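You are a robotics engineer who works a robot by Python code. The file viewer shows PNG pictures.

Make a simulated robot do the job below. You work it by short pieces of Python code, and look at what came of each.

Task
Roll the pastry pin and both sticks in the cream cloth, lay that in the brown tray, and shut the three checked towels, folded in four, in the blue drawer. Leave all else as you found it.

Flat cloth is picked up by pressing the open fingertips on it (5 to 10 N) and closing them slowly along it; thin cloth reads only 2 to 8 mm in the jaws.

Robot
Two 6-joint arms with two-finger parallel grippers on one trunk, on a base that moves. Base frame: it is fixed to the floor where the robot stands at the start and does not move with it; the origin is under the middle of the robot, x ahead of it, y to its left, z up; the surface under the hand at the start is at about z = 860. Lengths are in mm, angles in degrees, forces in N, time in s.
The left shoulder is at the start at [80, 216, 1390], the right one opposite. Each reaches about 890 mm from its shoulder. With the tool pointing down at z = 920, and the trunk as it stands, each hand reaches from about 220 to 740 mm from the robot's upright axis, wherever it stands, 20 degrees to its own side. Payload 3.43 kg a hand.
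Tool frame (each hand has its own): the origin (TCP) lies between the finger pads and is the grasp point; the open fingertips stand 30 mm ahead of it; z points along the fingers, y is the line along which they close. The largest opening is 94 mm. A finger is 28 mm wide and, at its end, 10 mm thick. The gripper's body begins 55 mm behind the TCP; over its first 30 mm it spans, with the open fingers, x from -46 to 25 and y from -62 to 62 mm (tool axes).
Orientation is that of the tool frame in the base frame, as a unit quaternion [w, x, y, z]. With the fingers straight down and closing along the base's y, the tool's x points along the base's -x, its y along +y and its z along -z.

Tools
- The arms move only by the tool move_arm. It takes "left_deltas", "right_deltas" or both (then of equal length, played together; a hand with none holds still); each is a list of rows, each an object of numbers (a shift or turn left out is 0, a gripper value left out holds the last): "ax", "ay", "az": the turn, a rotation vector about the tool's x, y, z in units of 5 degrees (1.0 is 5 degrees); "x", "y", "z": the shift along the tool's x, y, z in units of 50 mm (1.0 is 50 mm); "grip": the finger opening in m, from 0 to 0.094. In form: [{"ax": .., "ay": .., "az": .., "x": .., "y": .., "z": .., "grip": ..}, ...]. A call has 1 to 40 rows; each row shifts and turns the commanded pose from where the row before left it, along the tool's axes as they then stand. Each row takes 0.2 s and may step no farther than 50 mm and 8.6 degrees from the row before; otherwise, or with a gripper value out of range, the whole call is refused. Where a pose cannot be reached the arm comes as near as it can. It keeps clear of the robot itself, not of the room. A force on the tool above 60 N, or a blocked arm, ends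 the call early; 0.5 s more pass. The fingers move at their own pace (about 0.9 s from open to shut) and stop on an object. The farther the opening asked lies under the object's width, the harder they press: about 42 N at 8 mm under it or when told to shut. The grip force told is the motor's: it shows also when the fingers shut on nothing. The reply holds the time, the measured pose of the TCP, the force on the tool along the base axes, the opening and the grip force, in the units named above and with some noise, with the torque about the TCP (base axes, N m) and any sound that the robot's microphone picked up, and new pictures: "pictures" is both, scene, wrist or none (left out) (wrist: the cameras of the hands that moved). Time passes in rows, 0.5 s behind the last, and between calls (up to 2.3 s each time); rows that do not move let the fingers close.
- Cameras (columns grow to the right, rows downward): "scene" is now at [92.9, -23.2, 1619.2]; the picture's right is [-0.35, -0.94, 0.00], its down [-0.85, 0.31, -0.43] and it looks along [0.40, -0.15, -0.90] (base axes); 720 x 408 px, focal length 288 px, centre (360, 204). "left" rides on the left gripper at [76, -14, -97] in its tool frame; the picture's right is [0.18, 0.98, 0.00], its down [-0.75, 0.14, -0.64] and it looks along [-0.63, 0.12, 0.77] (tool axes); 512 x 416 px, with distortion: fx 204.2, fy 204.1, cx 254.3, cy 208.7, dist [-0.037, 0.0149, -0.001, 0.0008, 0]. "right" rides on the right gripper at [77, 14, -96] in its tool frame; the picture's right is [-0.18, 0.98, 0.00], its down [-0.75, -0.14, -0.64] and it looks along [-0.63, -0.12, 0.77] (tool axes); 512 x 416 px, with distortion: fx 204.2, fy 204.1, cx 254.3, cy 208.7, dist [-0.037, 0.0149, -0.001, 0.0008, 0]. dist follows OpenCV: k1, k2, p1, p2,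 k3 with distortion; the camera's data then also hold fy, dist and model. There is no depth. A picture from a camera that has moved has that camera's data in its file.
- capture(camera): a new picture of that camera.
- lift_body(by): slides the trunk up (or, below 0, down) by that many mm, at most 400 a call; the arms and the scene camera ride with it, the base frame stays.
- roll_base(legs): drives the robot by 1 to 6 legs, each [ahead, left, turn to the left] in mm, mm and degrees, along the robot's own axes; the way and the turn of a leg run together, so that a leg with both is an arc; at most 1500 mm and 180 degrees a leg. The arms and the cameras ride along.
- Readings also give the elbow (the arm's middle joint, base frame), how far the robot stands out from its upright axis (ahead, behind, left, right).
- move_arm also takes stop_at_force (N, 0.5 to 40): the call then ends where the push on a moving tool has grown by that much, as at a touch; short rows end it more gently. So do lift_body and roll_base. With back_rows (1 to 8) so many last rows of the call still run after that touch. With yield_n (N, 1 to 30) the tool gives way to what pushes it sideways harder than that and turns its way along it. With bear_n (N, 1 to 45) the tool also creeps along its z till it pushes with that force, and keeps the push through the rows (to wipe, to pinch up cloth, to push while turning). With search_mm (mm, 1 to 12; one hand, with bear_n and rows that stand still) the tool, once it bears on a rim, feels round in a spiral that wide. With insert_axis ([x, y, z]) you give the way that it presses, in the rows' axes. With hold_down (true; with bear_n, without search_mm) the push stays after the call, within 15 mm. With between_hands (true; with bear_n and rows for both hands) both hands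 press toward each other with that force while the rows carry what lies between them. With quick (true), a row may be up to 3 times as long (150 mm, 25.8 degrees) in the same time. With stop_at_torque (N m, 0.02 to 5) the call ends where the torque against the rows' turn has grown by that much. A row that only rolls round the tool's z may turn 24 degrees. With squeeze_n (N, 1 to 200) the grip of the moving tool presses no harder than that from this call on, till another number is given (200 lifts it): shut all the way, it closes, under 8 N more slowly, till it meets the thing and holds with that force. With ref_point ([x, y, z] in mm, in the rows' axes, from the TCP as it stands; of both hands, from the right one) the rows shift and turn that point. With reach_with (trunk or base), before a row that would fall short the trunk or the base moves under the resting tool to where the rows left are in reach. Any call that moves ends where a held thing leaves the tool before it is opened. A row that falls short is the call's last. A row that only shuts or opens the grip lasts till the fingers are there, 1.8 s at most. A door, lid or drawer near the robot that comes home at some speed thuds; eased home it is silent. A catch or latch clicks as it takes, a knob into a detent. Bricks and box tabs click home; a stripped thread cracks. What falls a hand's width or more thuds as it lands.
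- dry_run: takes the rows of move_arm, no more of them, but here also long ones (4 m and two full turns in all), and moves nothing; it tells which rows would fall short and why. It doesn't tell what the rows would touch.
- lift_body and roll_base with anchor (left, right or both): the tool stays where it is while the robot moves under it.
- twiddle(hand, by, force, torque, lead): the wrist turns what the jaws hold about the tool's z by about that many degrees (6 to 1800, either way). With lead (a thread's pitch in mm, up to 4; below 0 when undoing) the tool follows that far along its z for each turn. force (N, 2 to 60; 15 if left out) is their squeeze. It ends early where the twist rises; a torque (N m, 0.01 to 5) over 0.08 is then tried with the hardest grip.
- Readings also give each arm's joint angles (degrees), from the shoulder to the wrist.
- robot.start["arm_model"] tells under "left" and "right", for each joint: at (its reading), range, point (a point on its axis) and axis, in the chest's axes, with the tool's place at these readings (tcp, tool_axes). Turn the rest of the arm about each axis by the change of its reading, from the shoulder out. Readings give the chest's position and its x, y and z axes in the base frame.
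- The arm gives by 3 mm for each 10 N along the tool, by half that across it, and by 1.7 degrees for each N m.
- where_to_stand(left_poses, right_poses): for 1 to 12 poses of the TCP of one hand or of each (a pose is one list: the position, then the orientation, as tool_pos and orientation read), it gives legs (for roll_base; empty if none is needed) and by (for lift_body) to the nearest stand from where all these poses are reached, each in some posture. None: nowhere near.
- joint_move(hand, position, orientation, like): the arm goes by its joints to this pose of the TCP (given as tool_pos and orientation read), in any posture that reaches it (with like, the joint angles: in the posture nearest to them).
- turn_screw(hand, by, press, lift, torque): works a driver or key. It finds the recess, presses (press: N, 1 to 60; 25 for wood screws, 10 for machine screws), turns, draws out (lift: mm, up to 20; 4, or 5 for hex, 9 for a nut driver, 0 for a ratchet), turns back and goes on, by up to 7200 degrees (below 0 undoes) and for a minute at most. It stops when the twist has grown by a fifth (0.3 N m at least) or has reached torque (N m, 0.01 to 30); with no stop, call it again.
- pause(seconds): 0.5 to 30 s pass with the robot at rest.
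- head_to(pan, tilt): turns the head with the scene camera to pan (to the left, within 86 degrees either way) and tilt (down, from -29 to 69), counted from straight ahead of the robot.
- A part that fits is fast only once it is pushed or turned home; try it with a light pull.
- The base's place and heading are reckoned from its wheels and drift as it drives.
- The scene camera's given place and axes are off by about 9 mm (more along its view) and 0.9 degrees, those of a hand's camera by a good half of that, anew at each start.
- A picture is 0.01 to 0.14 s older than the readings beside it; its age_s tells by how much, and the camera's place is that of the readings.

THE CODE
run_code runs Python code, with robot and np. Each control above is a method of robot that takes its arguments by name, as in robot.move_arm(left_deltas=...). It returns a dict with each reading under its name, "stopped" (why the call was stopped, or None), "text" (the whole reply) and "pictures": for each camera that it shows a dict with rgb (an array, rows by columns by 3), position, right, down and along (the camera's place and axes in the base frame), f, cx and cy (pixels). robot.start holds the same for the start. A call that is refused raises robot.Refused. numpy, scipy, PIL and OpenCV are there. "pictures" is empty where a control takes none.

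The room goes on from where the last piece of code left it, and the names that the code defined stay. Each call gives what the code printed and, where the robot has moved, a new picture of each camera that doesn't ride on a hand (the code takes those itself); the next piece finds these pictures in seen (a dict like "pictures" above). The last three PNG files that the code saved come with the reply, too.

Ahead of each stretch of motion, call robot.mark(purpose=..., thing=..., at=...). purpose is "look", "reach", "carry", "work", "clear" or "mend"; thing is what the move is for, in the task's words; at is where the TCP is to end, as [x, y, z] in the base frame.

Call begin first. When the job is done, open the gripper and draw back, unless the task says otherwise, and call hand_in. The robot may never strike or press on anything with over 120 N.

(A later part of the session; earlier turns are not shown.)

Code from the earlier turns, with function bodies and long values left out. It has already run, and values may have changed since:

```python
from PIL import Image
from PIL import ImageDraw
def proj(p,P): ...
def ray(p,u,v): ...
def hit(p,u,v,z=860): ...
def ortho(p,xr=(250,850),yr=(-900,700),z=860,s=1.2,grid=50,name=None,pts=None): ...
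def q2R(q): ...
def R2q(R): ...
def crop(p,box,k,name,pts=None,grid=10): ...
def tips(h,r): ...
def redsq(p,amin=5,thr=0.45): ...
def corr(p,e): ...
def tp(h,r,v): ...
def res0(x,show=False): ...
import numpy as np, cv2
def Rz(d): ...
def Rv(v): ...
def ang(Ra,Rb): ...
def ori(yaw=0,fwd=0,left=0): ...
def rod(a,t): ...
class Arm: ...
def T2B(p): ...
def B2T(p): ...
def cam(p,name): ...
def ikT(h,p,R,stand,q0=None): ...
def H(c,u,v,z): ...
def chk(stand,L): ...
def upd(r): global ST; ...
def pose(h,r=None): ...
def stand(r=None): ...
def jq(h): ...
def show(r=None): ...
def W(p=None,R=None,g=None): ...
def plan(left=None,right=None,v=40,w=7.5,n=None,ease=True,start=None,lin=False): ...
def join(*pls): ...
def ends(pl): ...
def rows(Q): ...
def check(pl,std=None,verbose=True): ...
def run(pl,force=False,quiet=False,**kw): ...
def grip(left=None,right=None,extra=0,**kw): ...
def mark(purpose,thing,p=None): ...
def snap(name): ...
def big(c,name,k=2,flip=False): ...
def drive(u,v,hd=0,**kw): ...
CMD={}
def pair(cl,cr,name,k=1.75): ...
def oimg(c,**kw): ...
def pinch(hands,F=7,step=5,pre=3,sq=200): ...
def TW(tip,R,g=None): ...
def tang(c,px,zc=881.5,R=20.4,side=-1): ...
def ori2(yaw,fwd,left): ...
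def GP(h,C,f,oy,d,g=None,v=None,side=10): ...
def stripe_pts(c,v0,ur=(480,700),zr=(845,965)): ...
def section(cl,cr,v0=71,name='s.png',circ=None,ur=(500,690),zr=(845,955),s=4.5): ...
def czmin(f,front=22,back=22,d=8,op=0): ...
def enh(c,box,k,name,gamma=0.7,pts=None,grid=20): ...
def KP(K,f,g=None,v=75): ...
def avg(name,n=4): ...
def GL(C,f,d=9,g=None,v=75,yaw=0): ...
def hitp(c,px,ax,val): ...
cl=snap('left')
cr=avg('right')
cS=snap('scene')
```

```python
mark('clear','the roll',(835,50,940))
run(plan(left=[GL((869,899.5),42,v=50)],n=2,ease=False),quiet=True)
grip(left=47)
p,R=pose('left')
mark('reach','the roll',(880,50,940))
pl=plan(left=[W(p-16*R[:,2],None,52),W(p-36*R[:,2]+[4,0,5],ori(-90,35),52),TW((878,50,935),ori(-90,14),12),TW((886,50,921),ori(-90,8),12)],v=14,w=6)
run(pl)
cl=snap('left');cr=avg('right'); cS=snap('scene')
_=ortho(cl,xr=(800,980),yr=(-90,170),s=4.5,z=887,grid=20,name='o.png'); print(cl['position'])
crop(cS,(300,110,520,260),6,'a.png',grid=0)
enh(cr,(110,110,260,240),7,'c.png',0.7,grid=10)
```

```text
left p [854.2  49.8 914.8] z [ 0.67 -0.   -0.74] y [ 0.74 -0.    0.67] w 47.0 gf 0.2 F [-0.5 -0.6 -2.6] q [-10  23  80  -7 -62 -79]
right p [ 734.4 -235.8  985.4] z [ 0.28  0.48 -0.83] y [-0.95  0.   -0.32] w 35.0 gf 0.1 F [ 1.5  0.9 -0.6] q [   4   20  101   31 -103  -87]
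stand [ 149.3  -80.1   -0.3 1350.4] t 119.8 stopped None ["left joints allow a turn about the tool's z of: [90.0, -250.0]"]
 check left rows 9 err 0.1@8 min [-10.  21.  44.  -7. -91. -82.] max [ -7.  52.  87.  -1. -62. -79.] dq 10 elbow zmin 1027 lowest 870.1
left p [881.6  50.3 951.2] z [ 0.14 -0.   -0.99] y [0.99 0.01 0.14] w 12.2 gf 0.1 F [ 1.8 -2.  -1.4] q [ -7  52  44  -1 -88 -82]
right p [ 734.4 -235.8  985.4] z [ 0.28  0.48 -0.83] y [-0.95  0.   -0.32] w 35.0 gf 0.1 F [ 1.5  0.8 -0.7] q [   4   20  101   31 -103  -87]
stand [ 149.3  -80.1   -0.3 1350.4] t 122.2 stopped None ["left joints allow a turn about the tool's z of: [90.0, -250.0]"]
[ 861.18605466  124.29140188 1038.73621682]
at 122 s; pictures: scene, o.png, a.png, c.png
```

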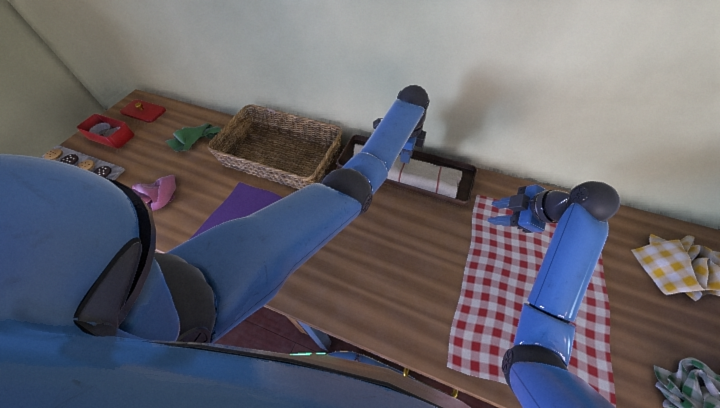

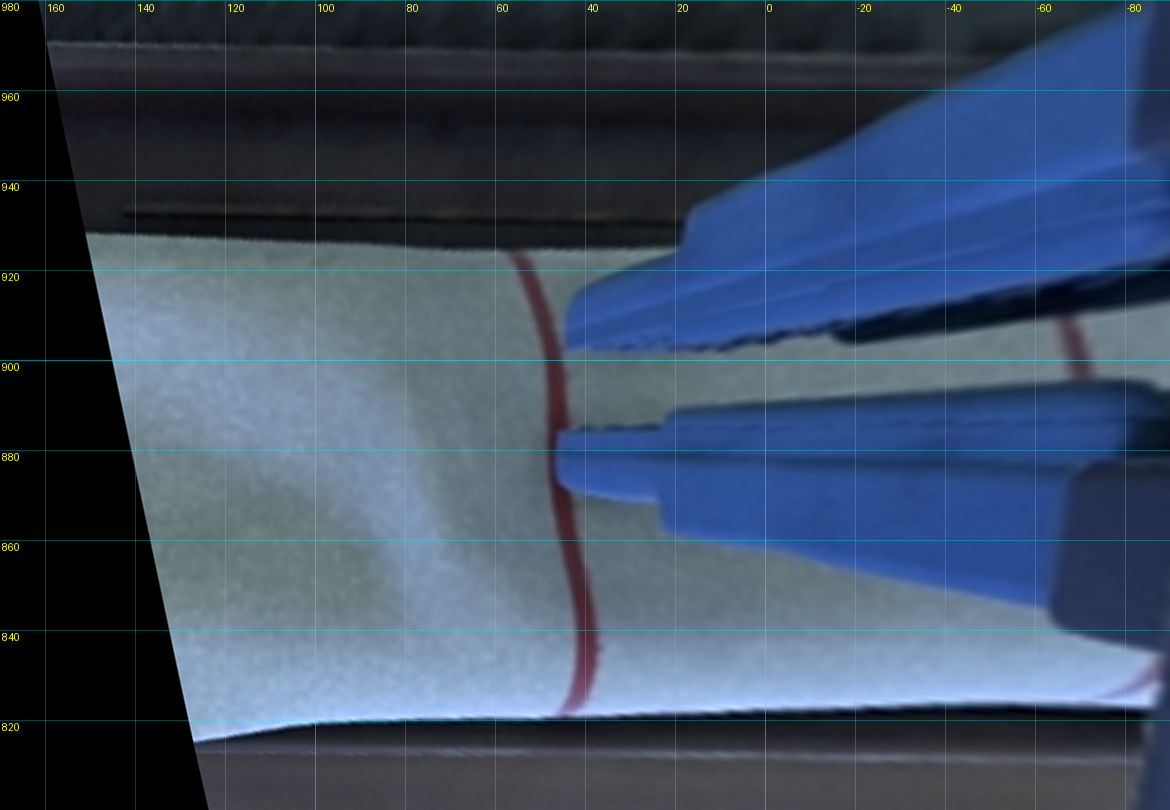

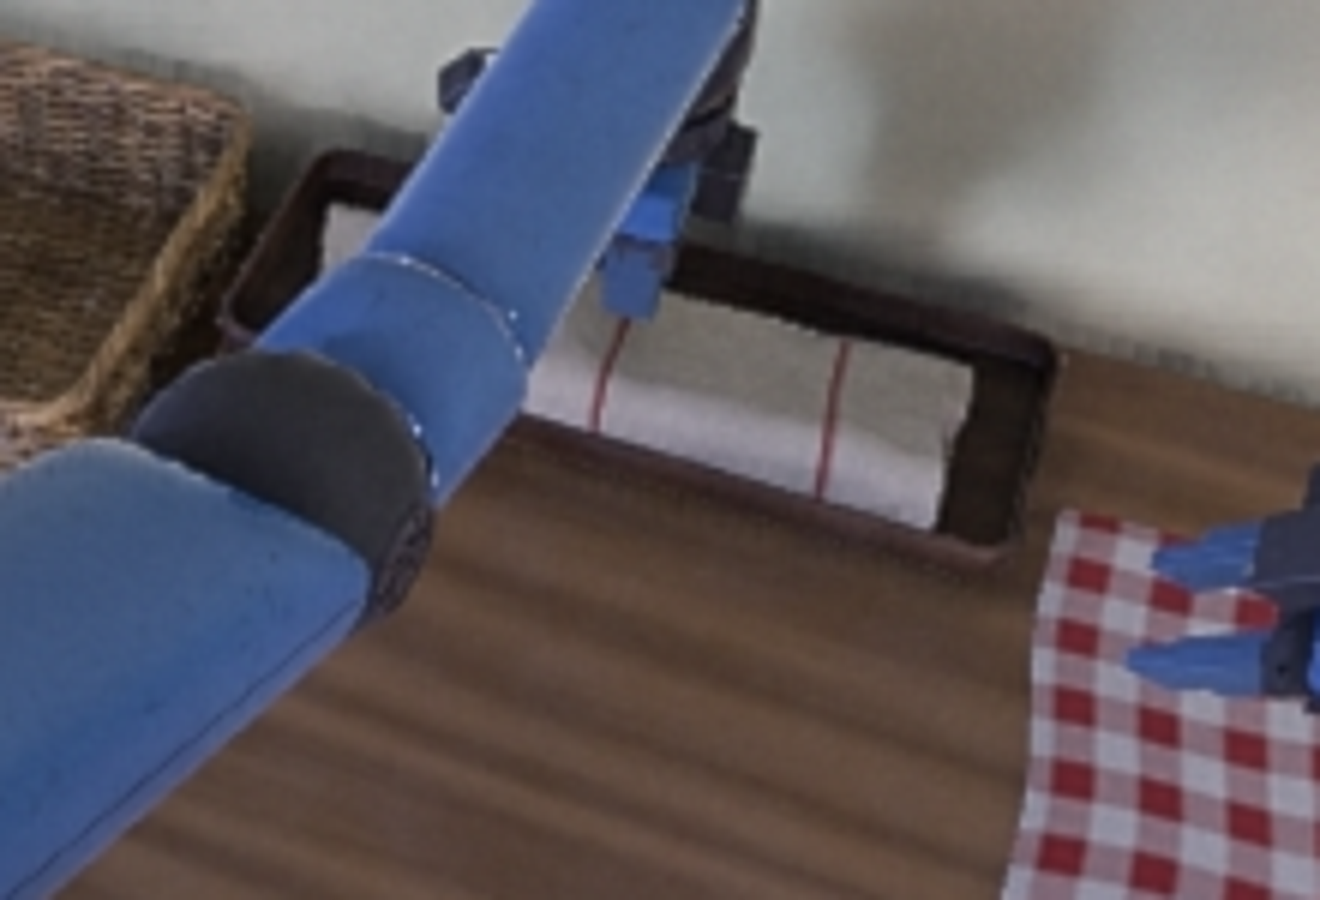

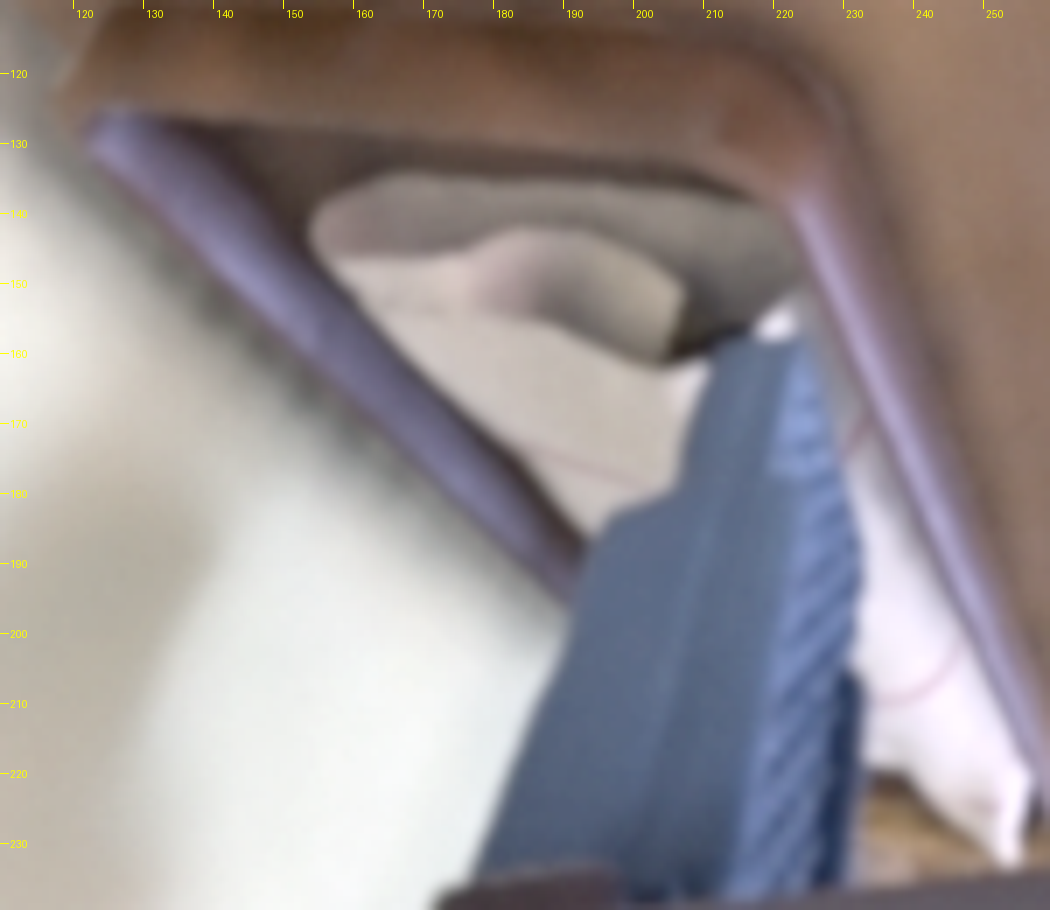

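```python
mark('mend','the loose roll: grip it to tighten it',(850,50,908))
Rg=ori(-90,12)
run(plan(left=[TW((858,50,925),Rg,52),TW((842,50,914),Rg),TW((843,50,894.5),Rg)],v=9,w=5),quiet=True)
r=run(plan(left=[TW((853,50,892),Rg),GL((854,886.5),12,8,v=50)],v=5),stop_at_force=12)
cl=snap('left'); big(cl,'a.png')
if not r['stopped']:
    r=grip(left=0,squeeze_n=28,extra=1)
    cl=snap('left'); cr=avg('right'); big(cl,'b.png'); enh(cr,(110,110,260,240),7,'c.png',0.7,grid=10)
```

```text
check left rows 7 err 0.1@2 min [ -8.  38.  58.  -2. -91. -82.] max [ -8.  40.  65.  -2. -87. -82.] dq 1 elbow zmin 1089 lowest 871.2
left p [847.2  49.5 924.3] z [ 0.2   0.   -0.98] y [ 0.98 -0.    0.2 ] w 52.1 gf 0.6 F [ 0.2 -1.9  1.4] q [ -8  41  61  -2 -90 -82]
right p [ 734.1 -235.5  985.7] z [ 0.28  0.48 -0.83] y [-0.95  0.   -0.32] w 35.0 gf 0.1 F [ 0.3  0.3 -0.2] q [   4   20  101   31 -103  -87]
stand [ 148.5  -80.2   -0.4 1350.3] t 126.2 stopped stopped in row 6 (left hand): the force on the tool changed by as much as was asked; the commanded pose now lies on the row's line, as far along as the tool got ["left joints allow a turn about the tool's z of: [90.0, -250.0]", "stopped in row 6 (left hand): the force on the tool changed by as much as was asked; the commanded pose now lies on the row's line, as far along as the tool got"]
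at 126 s; pictures: scene, a.png
```

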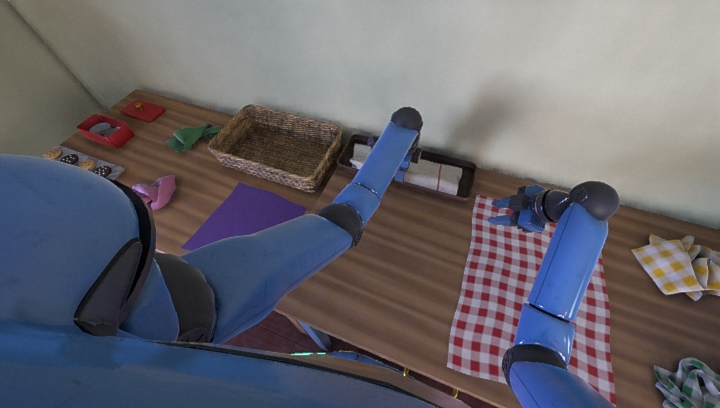

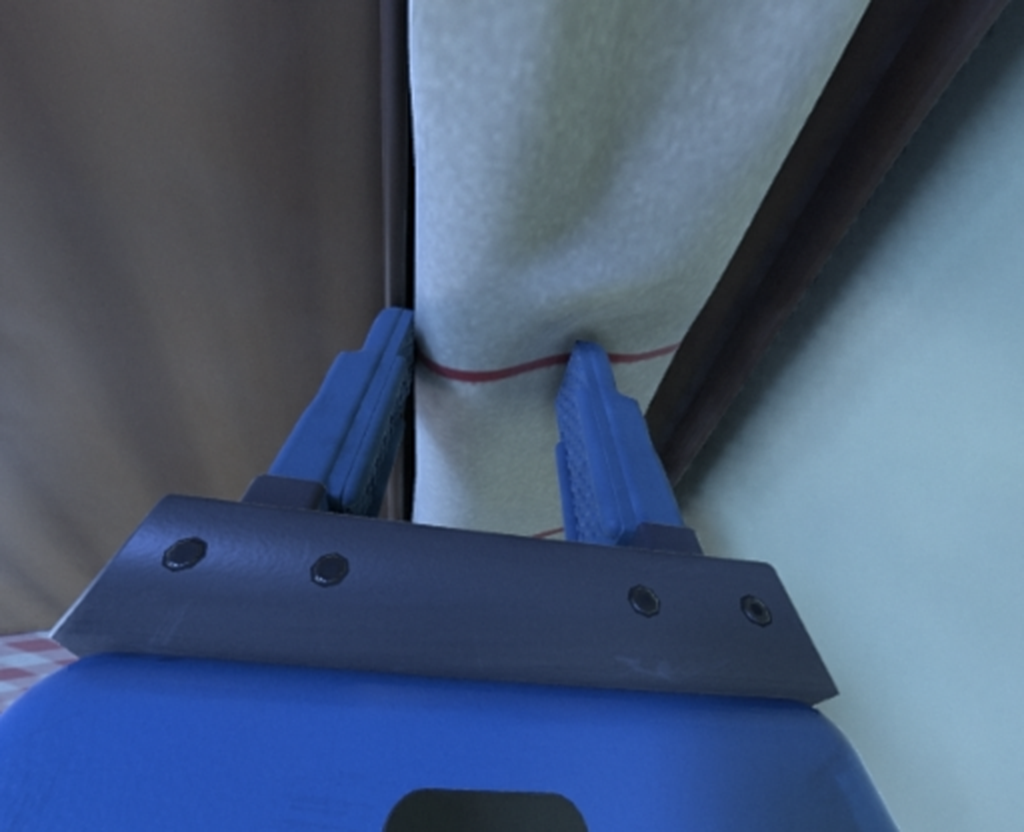

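```python
cl=avg('left',4); cr=avg('right',6); cS=avg('scene',4)
section(cl,cS if 'fy' in cS else cl,49,name='s.png',ur=(790,980),circ=(850,886.5))
# right end, drawn on the plane of the cloth's edge and of the pin's end
def endview(c,v0,name,ur=(790,980),zr=(845,945),s=5,gamma=0.6):
    Wd=int((ur[1]-ur[0])*s);Hh=int((zr[1]-zr[0])*s)
    U=ur[0]+(np.arange(Wd)+.5)/s; Z=zr[1]-(np.arange(Hh)+.5)/s
    P=np.stack([np.tile(U,(Hh,1)),np.full((Hh,Wd),v0),np.tile(Z[:,None],(1,Wd))],-1)
    uv=np.nan_to_num(proj(c,P),nan=-100).astype(np.float32)-(0 if 'dist' in c else .5)
    im=cv2.remap(c['rgb'],uv[...,0],uv[...,1],cv2.INTER_CUBIC); im=((im/255.)**gamma*255).astype(np.uint8)
    I=Image.fromarray(im);D=ImageDraw.Draw(I,'RGBA'); f=lambda u,z:((u-ur[0])*s,(zr[1]-z)*s)
    for u in range(ur[0],ur[1],10): D.line([f(u,zr[0]),f(u,zr[1])],fill=(0,255,255,40)); D.text(f(u,zr[1]),str(u),fill=(255,255,0,255))
    for z in range(850,zr[1],10): D.line([f(ur[0],z),f(ur[1],z)],fill=(0,255,255,40)); D.text(f(ur[0],z),str(z),fill=(255,255,0,255))
    if name: I.save(name)
    return np.array(I)
Image.fromarray(np.hstack([endview(cr,-127,None),endview(cr,-68,None)])).save('e.png')
_=ortho(cS,xr=(780,1000),yr=(-200,300),s=3.4,z=895,grid=20,name='o.png')
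```

```text
at 126 s; pictures: s.png, e.png, o.png
```

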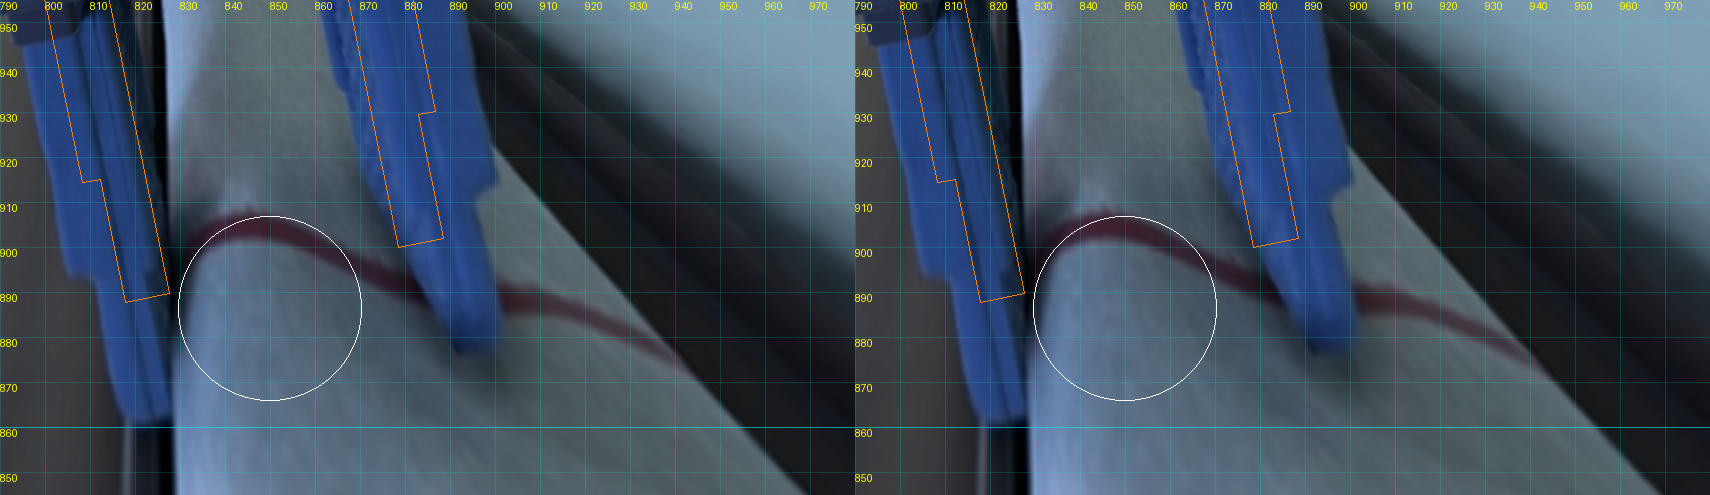

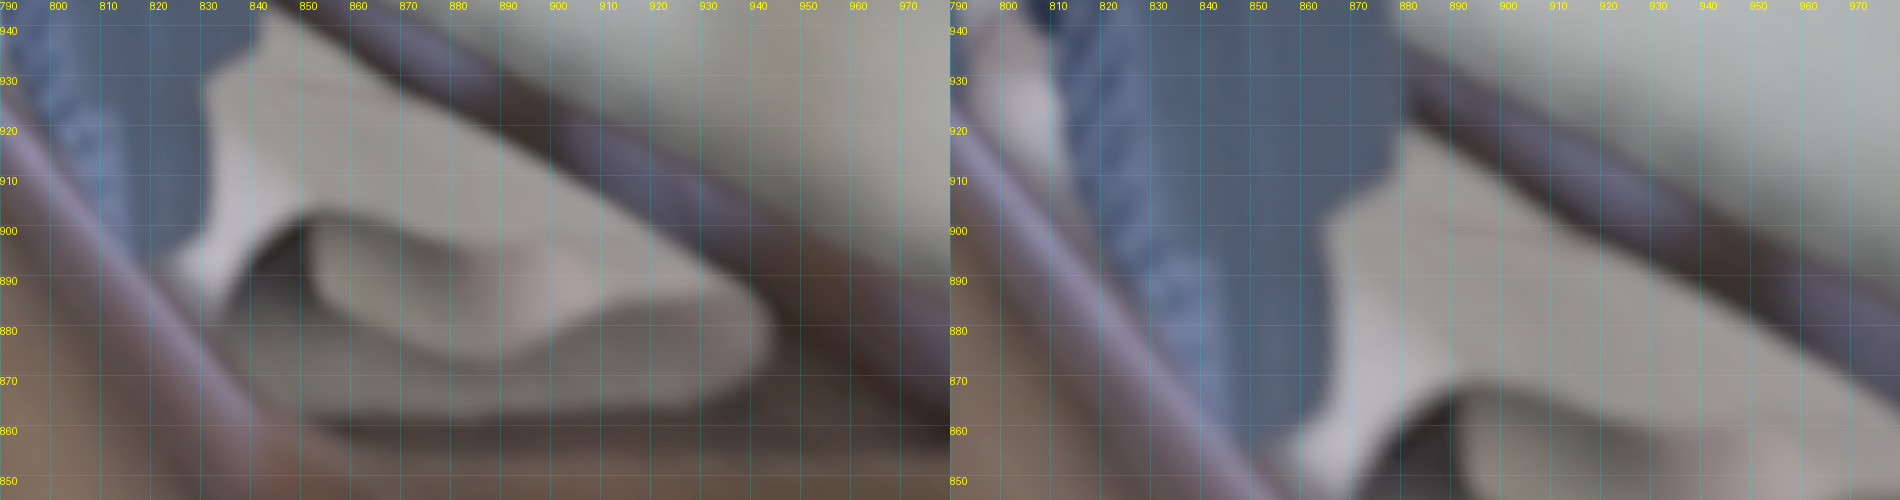

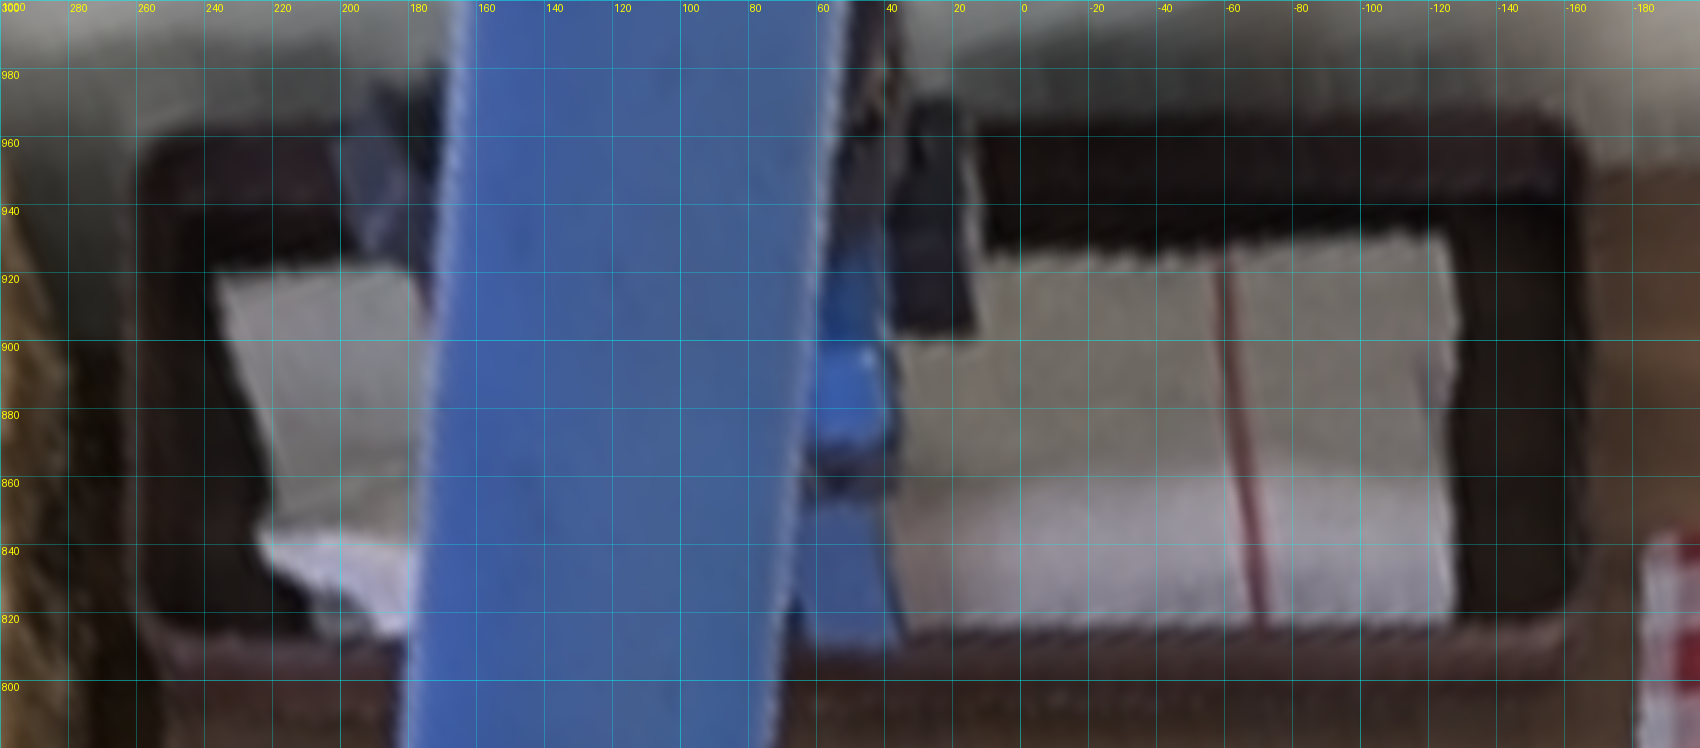

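```python
r=run(plan(left=[TW((863,50,893.5),Rg),TW((866,50,889),Rg),GL((865,886.5),12,8,v=50)],v=5),stop_at_force=12)
if not r['stopped']:
    r=grip(left=0,squeeze_n=28,extra=1)
cl=snap('left'); cr=avg('right'); big(cl,'b.png'); endview(cr,-127,'e.png');
```

```text
check left rows 7 err 0.1@4 min [ -8.  41.  53.  -2. -90. -82.] max [ -8.  43.  60.  -2. -84. -82.] dq 2 elbow zmin 1100 lowest 871.2
left p [859.6  50.3 924.5] z [ 0.2   0.   -0.98] y [ 0.98 -0.    0.2 ] w 52.1 gf 0.2 F [-0.5 -1.4  1.7] q [ -8  43  56  -2 -88 -82]
right p [ 734.1 -236.1  985.7] z [ 0.28  0.48 -0.83] y [-0.95  0.   -0.32] w 35.0 gf 0.0 F [-0.4  0.6 -1.8] q [   4   20  101   31 -103  -87]
stand [ 148.7  -80.4   -0.4 1350.3] t 127.8 stopped stopped in row 5 (left hand): the force on the tool changed by as much as was asked; the commanded pose now lies on the row's line, as far along as the tool got ["left joints allow a turn about the tool's z of: [90.0, -250.0]", "stopped in row 5 (left hand): the force on the tool changed by as much as was asked; the commanded pose now lies on the row's line, as far along as the tool got"]
at 128 s; pictures: scene, b.png, e.png
```

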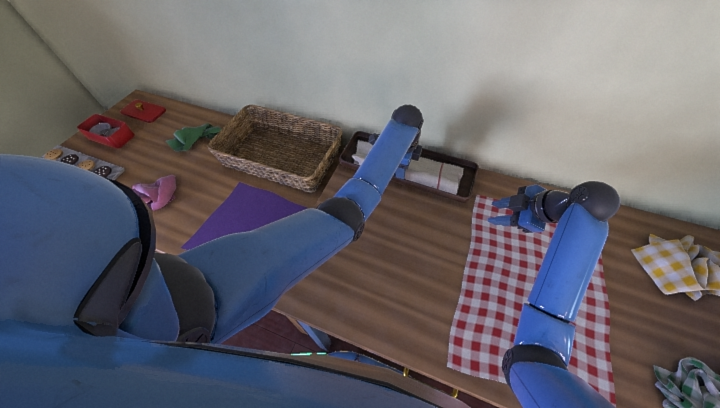

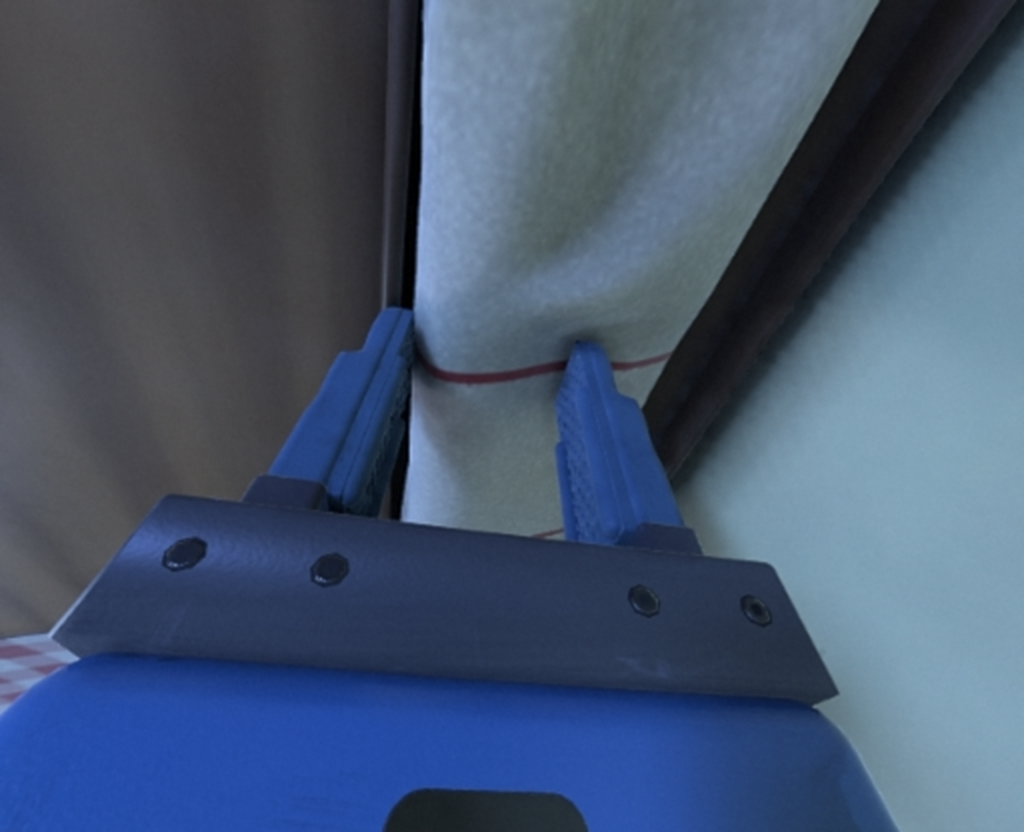

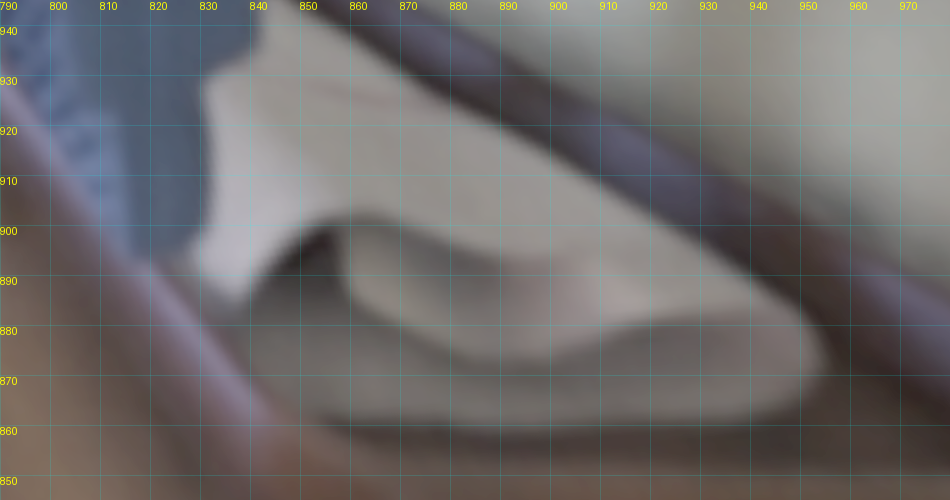

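```python
r=run(plan(left=[TW((865.5,50,899),Rg),TW((869,50,899.5),Rg),TW((882,50,899),Rg)],v=5),stop_at_force=12)
cl=snap('left'); big(cl,'a.png'); _=ortho(cl,xr=(800,1010),yr=(-60,170),s=4,z=888,grid=20,name='o.png')
```

```text
check left rows 6 err 0.1@4 min [ -8.  43.  50.  -2. -88. -82.] max [ -8.  47.  57.  -2. -85. -82.] dq 2 elbow zmin 1110 lowest 887.8
left p [875.5  49.8 927.2] z [ 0.22 -0.01 -0.97] y [ 0.97 -0.    0.22] w 52.1 gf 0.6 F [-0.6 -1.  -1.3] q [ -8  46  51  -2 -84 -82]
right p [ 734.4 -235.8  985.5] z [ 0.28  0.48 -0.83] y [-0.95  0.   -0.32] w 35.0 gf 0.1 F [-0.2  0.4 -2.2] q [   4   20  101   31 -103  -87]
stand [ 149.1  -80.    -0.3 1350.4] t 129.4 stopped None ["left joints allow a turn about the tool's z of: [90.0, -250.0]"]
at 129 s; pictures: scene, a.png, o.png
```

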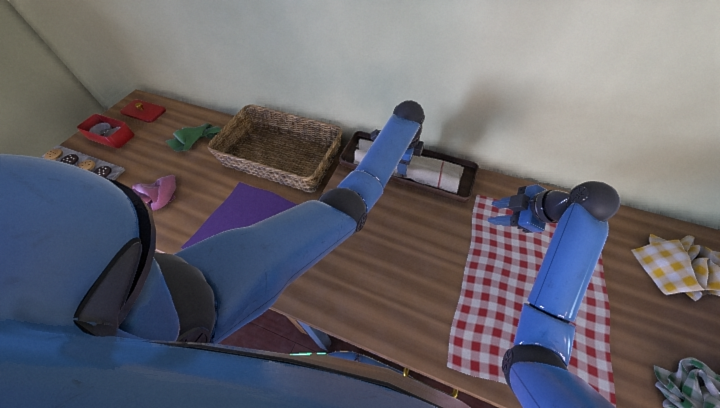

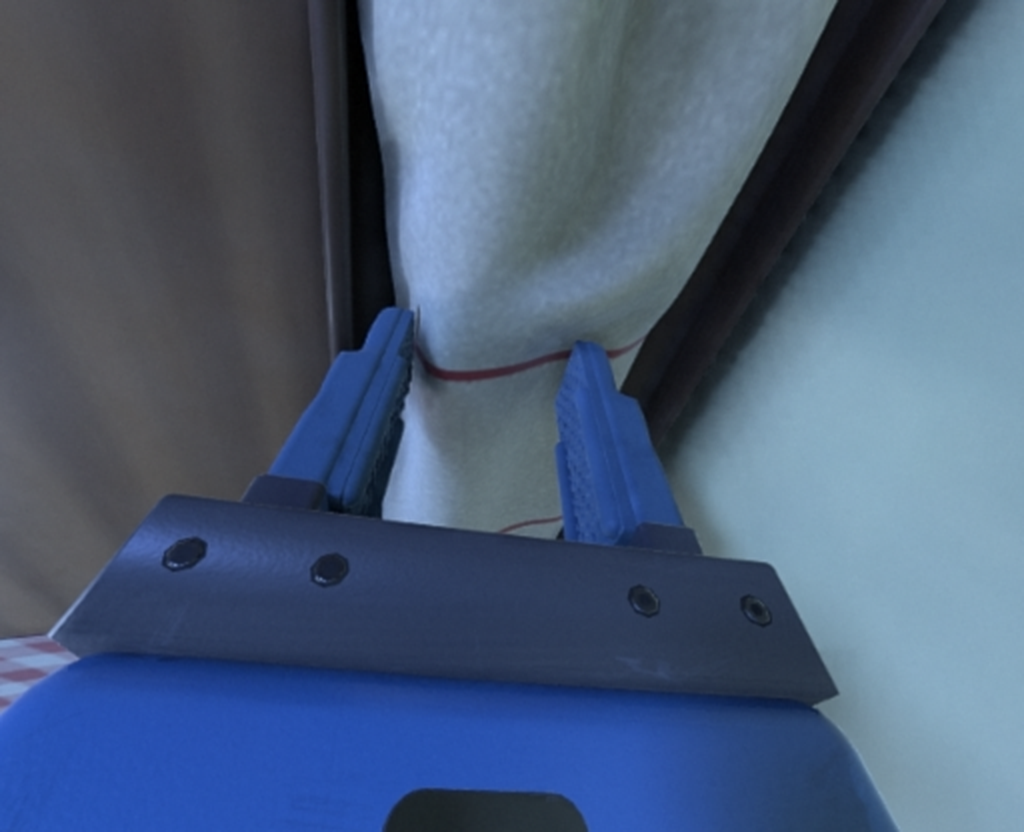

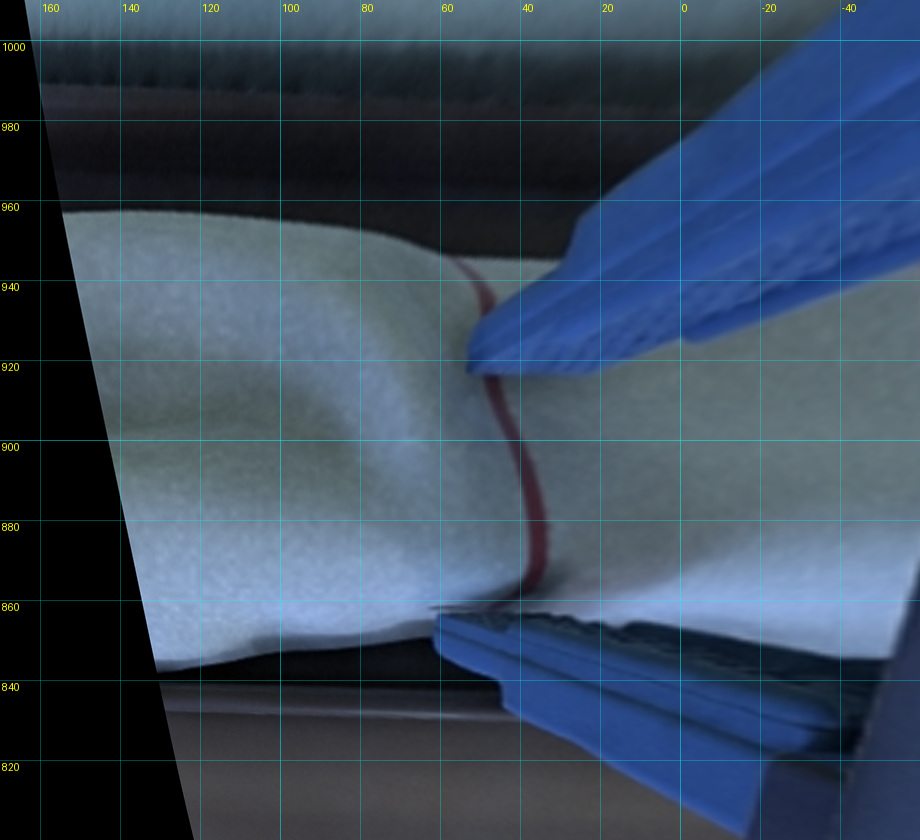

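```python
import inspect
show()
cl=avg('left',3); cr=avg('right',3); cs=avg('scene',3)
pair(cl,cr,'p.png'); big(cs,'s.png')
```

```text
left p [875.5  49.8 927.2] z [ 0.22 -0.01 -0.97] y [ 0.97 -0.    0.22] w 52.1 gf 0.6 F [-0.6 -1.  -1.3] q [ -8  46  51  -2 -84 -82]
right p [ 734.4 -235.8  985.5] z [ 0.28  0.48 -0.83] y [-0.95  0.   -0.32] w 35.0 gf 0.1 F [-0.2  0.4 -2.2] q [   4   20  101   31 -103  -87]
stand [ 149.1  -80.    -0.3 1350.4] t 129.4 stopped None ["left joints allow a turn about the tool's z of: [90.0, -250.0]"]
at 130 s; pictures: p.png, s.png
```

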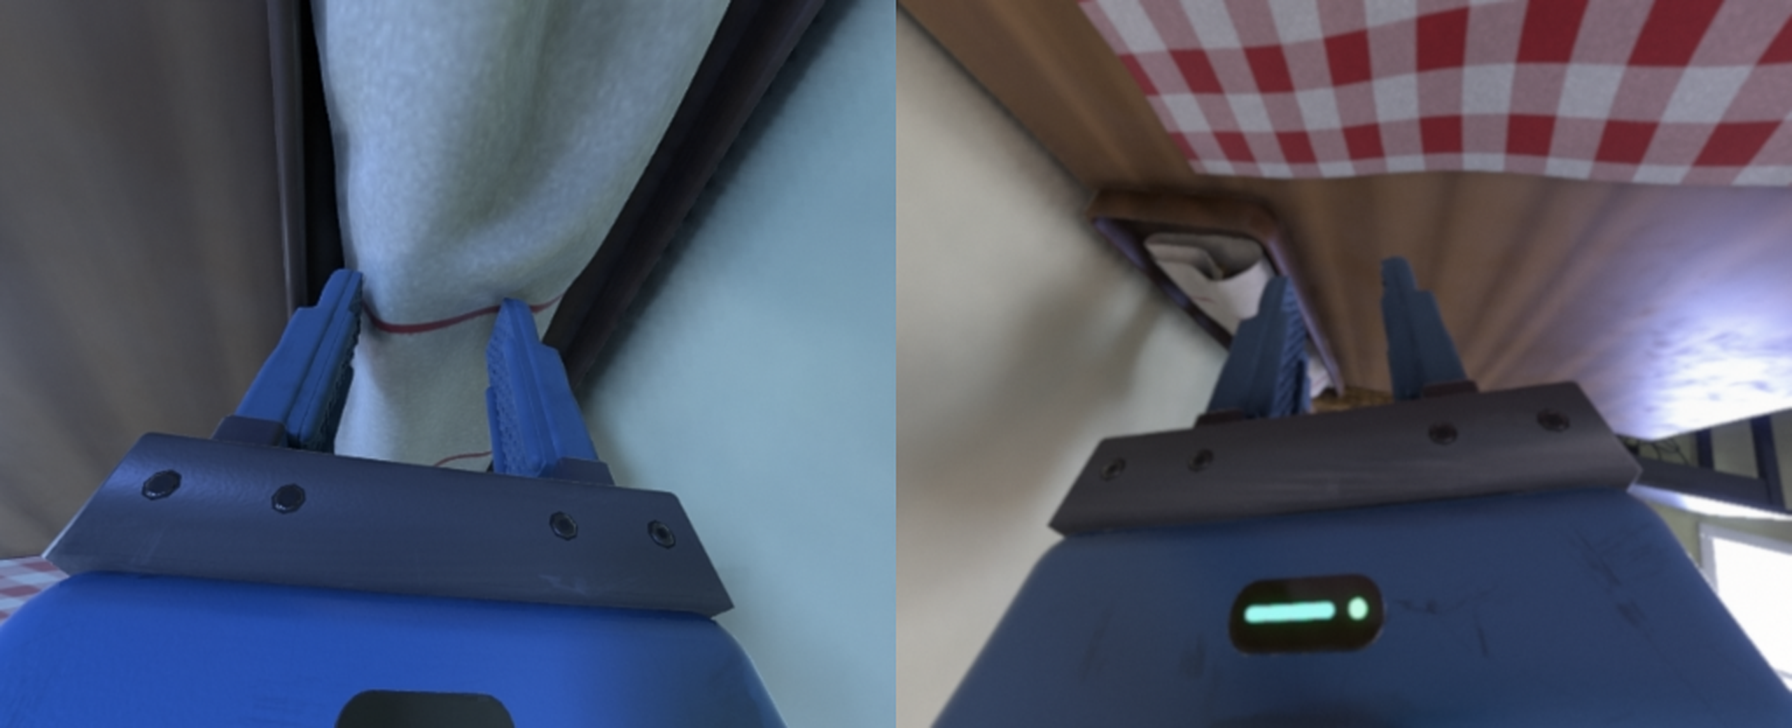

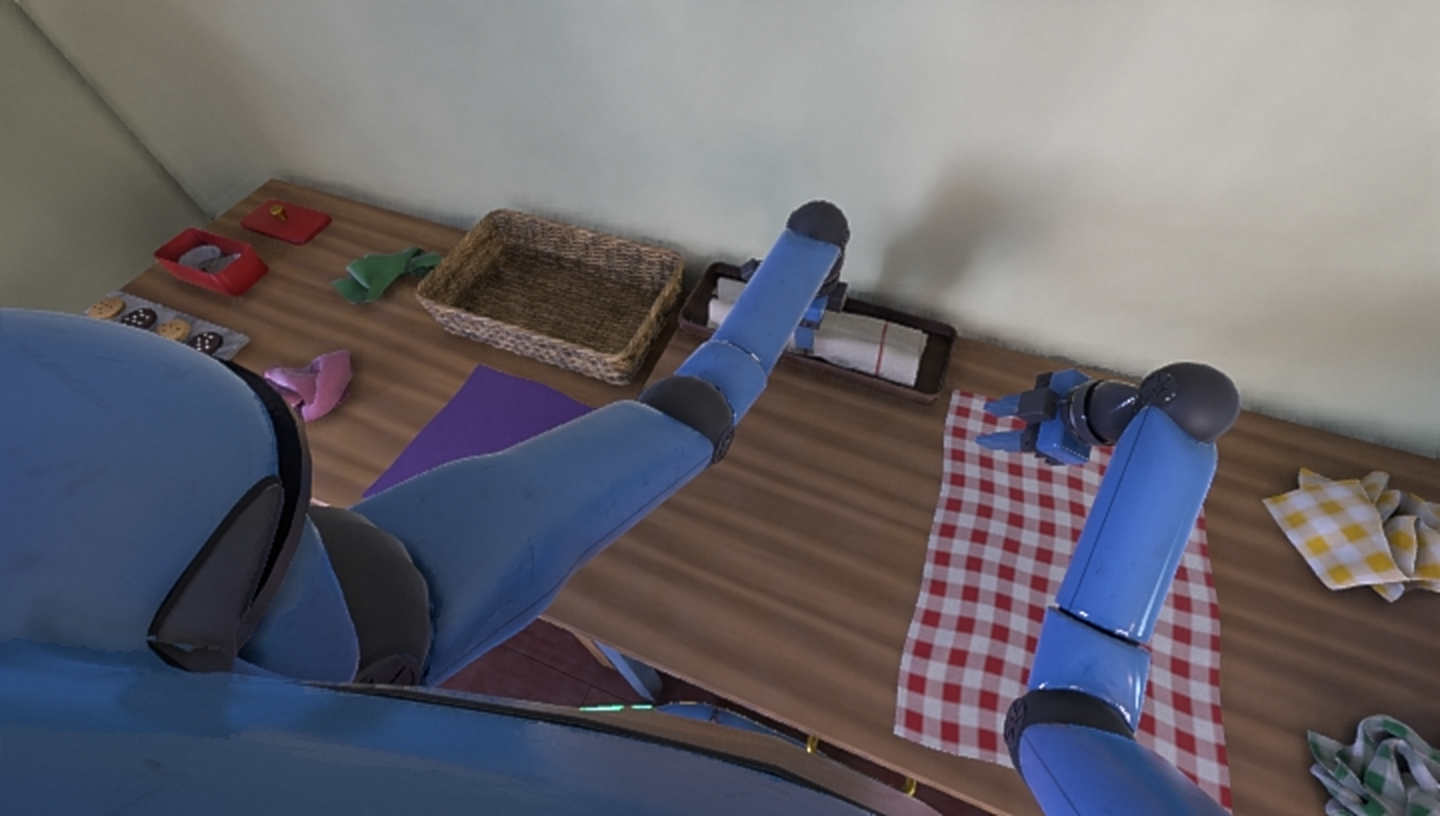

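```python
cr=avg('right',8); cs=avg('scene',6)
enh(cr,(100,95,240,215),8,'e.png',0.7,0) if False else None
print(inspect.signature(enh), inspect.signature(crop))
_=endview(cr,-130,'ev.png')
_=enh(cs,(330,110,490,215),8,'es.png')
_=enh(cr,(110,100,250,220),8,'er.png')
```

```text
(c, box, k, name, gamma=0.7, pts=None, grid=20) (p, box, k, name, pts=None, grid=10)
at 130 s; pictures: ev.png, es.png, er.png
```

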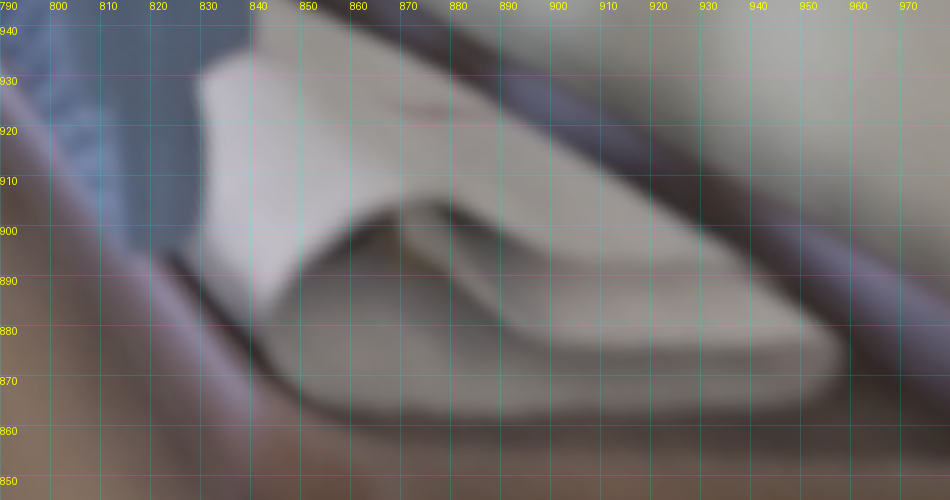

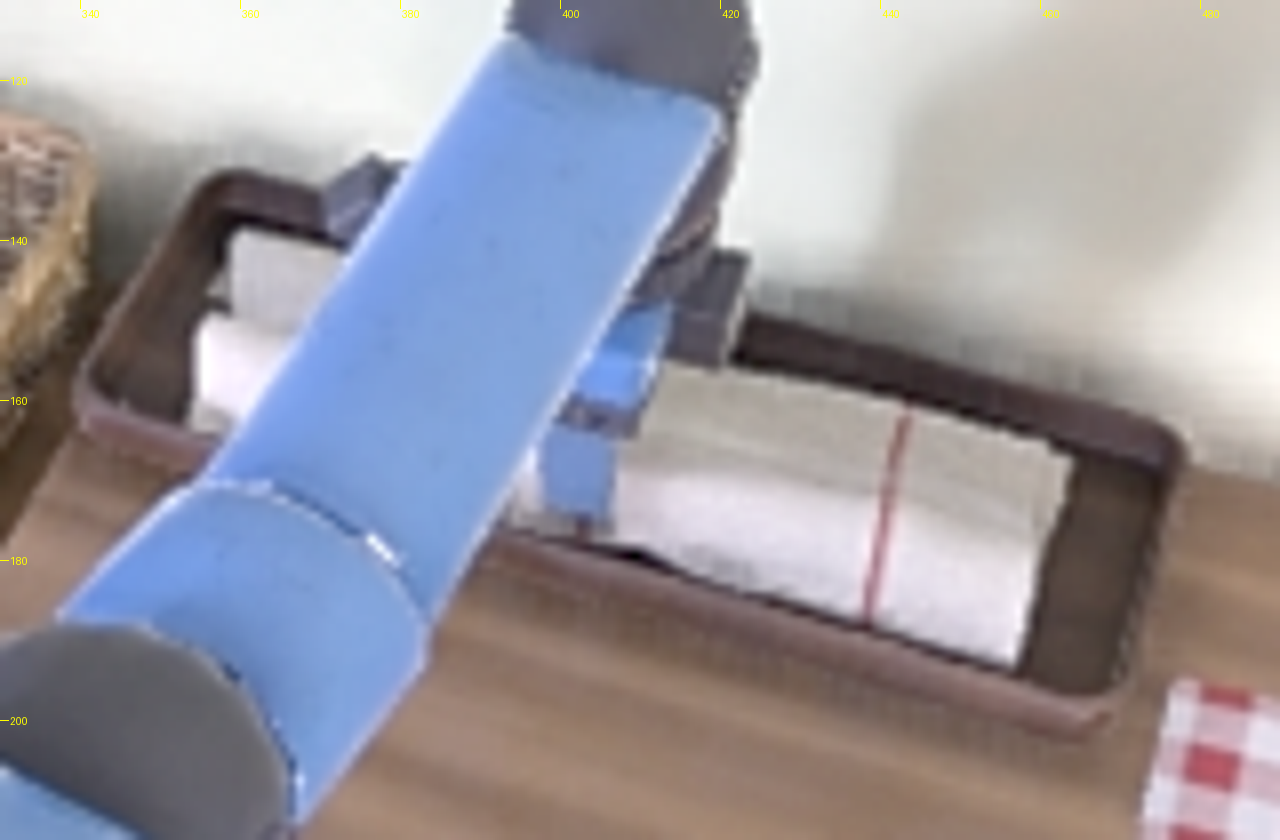

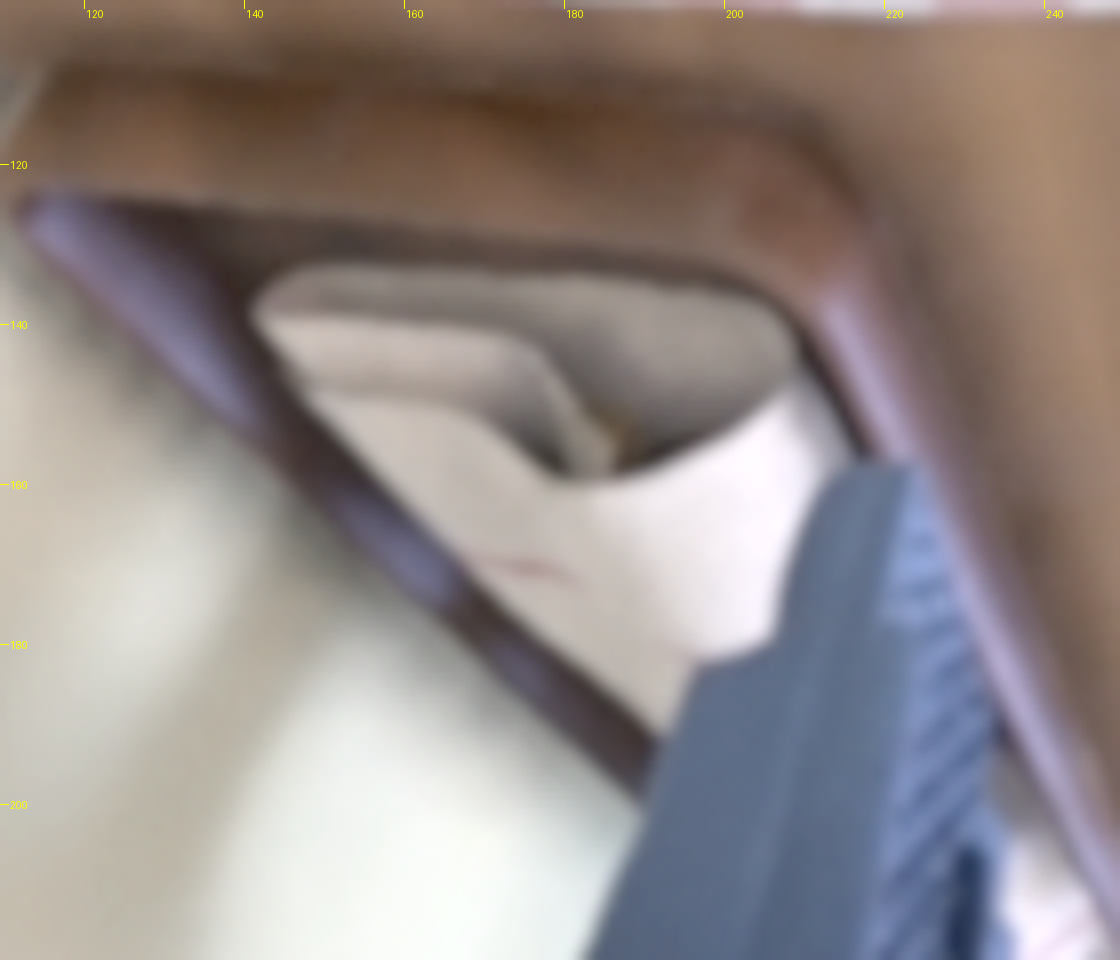

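```python
w=GL((880,886.5),12,8,v=50)
print(w)
mark('mend','cream cloth roll',w['p'] if isinstance(w,dict) else w[0])
pl=plan(left=[w],v=6,start=CMD)
r=run(pl,stop_at_force=12)
cl=avg('left',3); cr=avg('right',6)
pair(cl,cr,'p.png'); _=endview(cr,-130,'ev.png')
```

```text
(array([875.4259428 ,  50.        , 908.01924722]), array([[-0.        ,  0.9781476 ,  0.20791169],
       [ 1.        ,  0.        ,  0.        ],
       [-0.        ,  0.20791169, -0.9781476 ]]), None)
 check left rows 5 err 0.1@0 min [ -8.  47.  46.  -2. -85. -82.] max [ -8.  47.  50.  -2. -81. -82.] dq 1 elbow zmin 1129 lowest 871.2
left p [876.3  49.6 907.1] z [ 0.22 -0.01 -0.97] y [ 0.97 -0.    0.22] w 52.1 gf 0.1 F [ 0.5 -0.3  1.2] q [ -8  46  47  -2 -80 -82]
right p [ 734.7 -235.8  985.2] z [ 0.28  0.48 -0.83] y [-0.95  0.   -0.32] w 35.0 gf 0.0 F [-0.1  0.3 -1.8] q [   4   20  101   31 -103  -87]
stand [ 149.5  -80.1   -0.4 1350.4] t 131.4 stopped None ["left joints allow a turn about the tool's z of: [90.0, -250.0]"]
at 131 s; pictures: scene, p.png, ev.png
```

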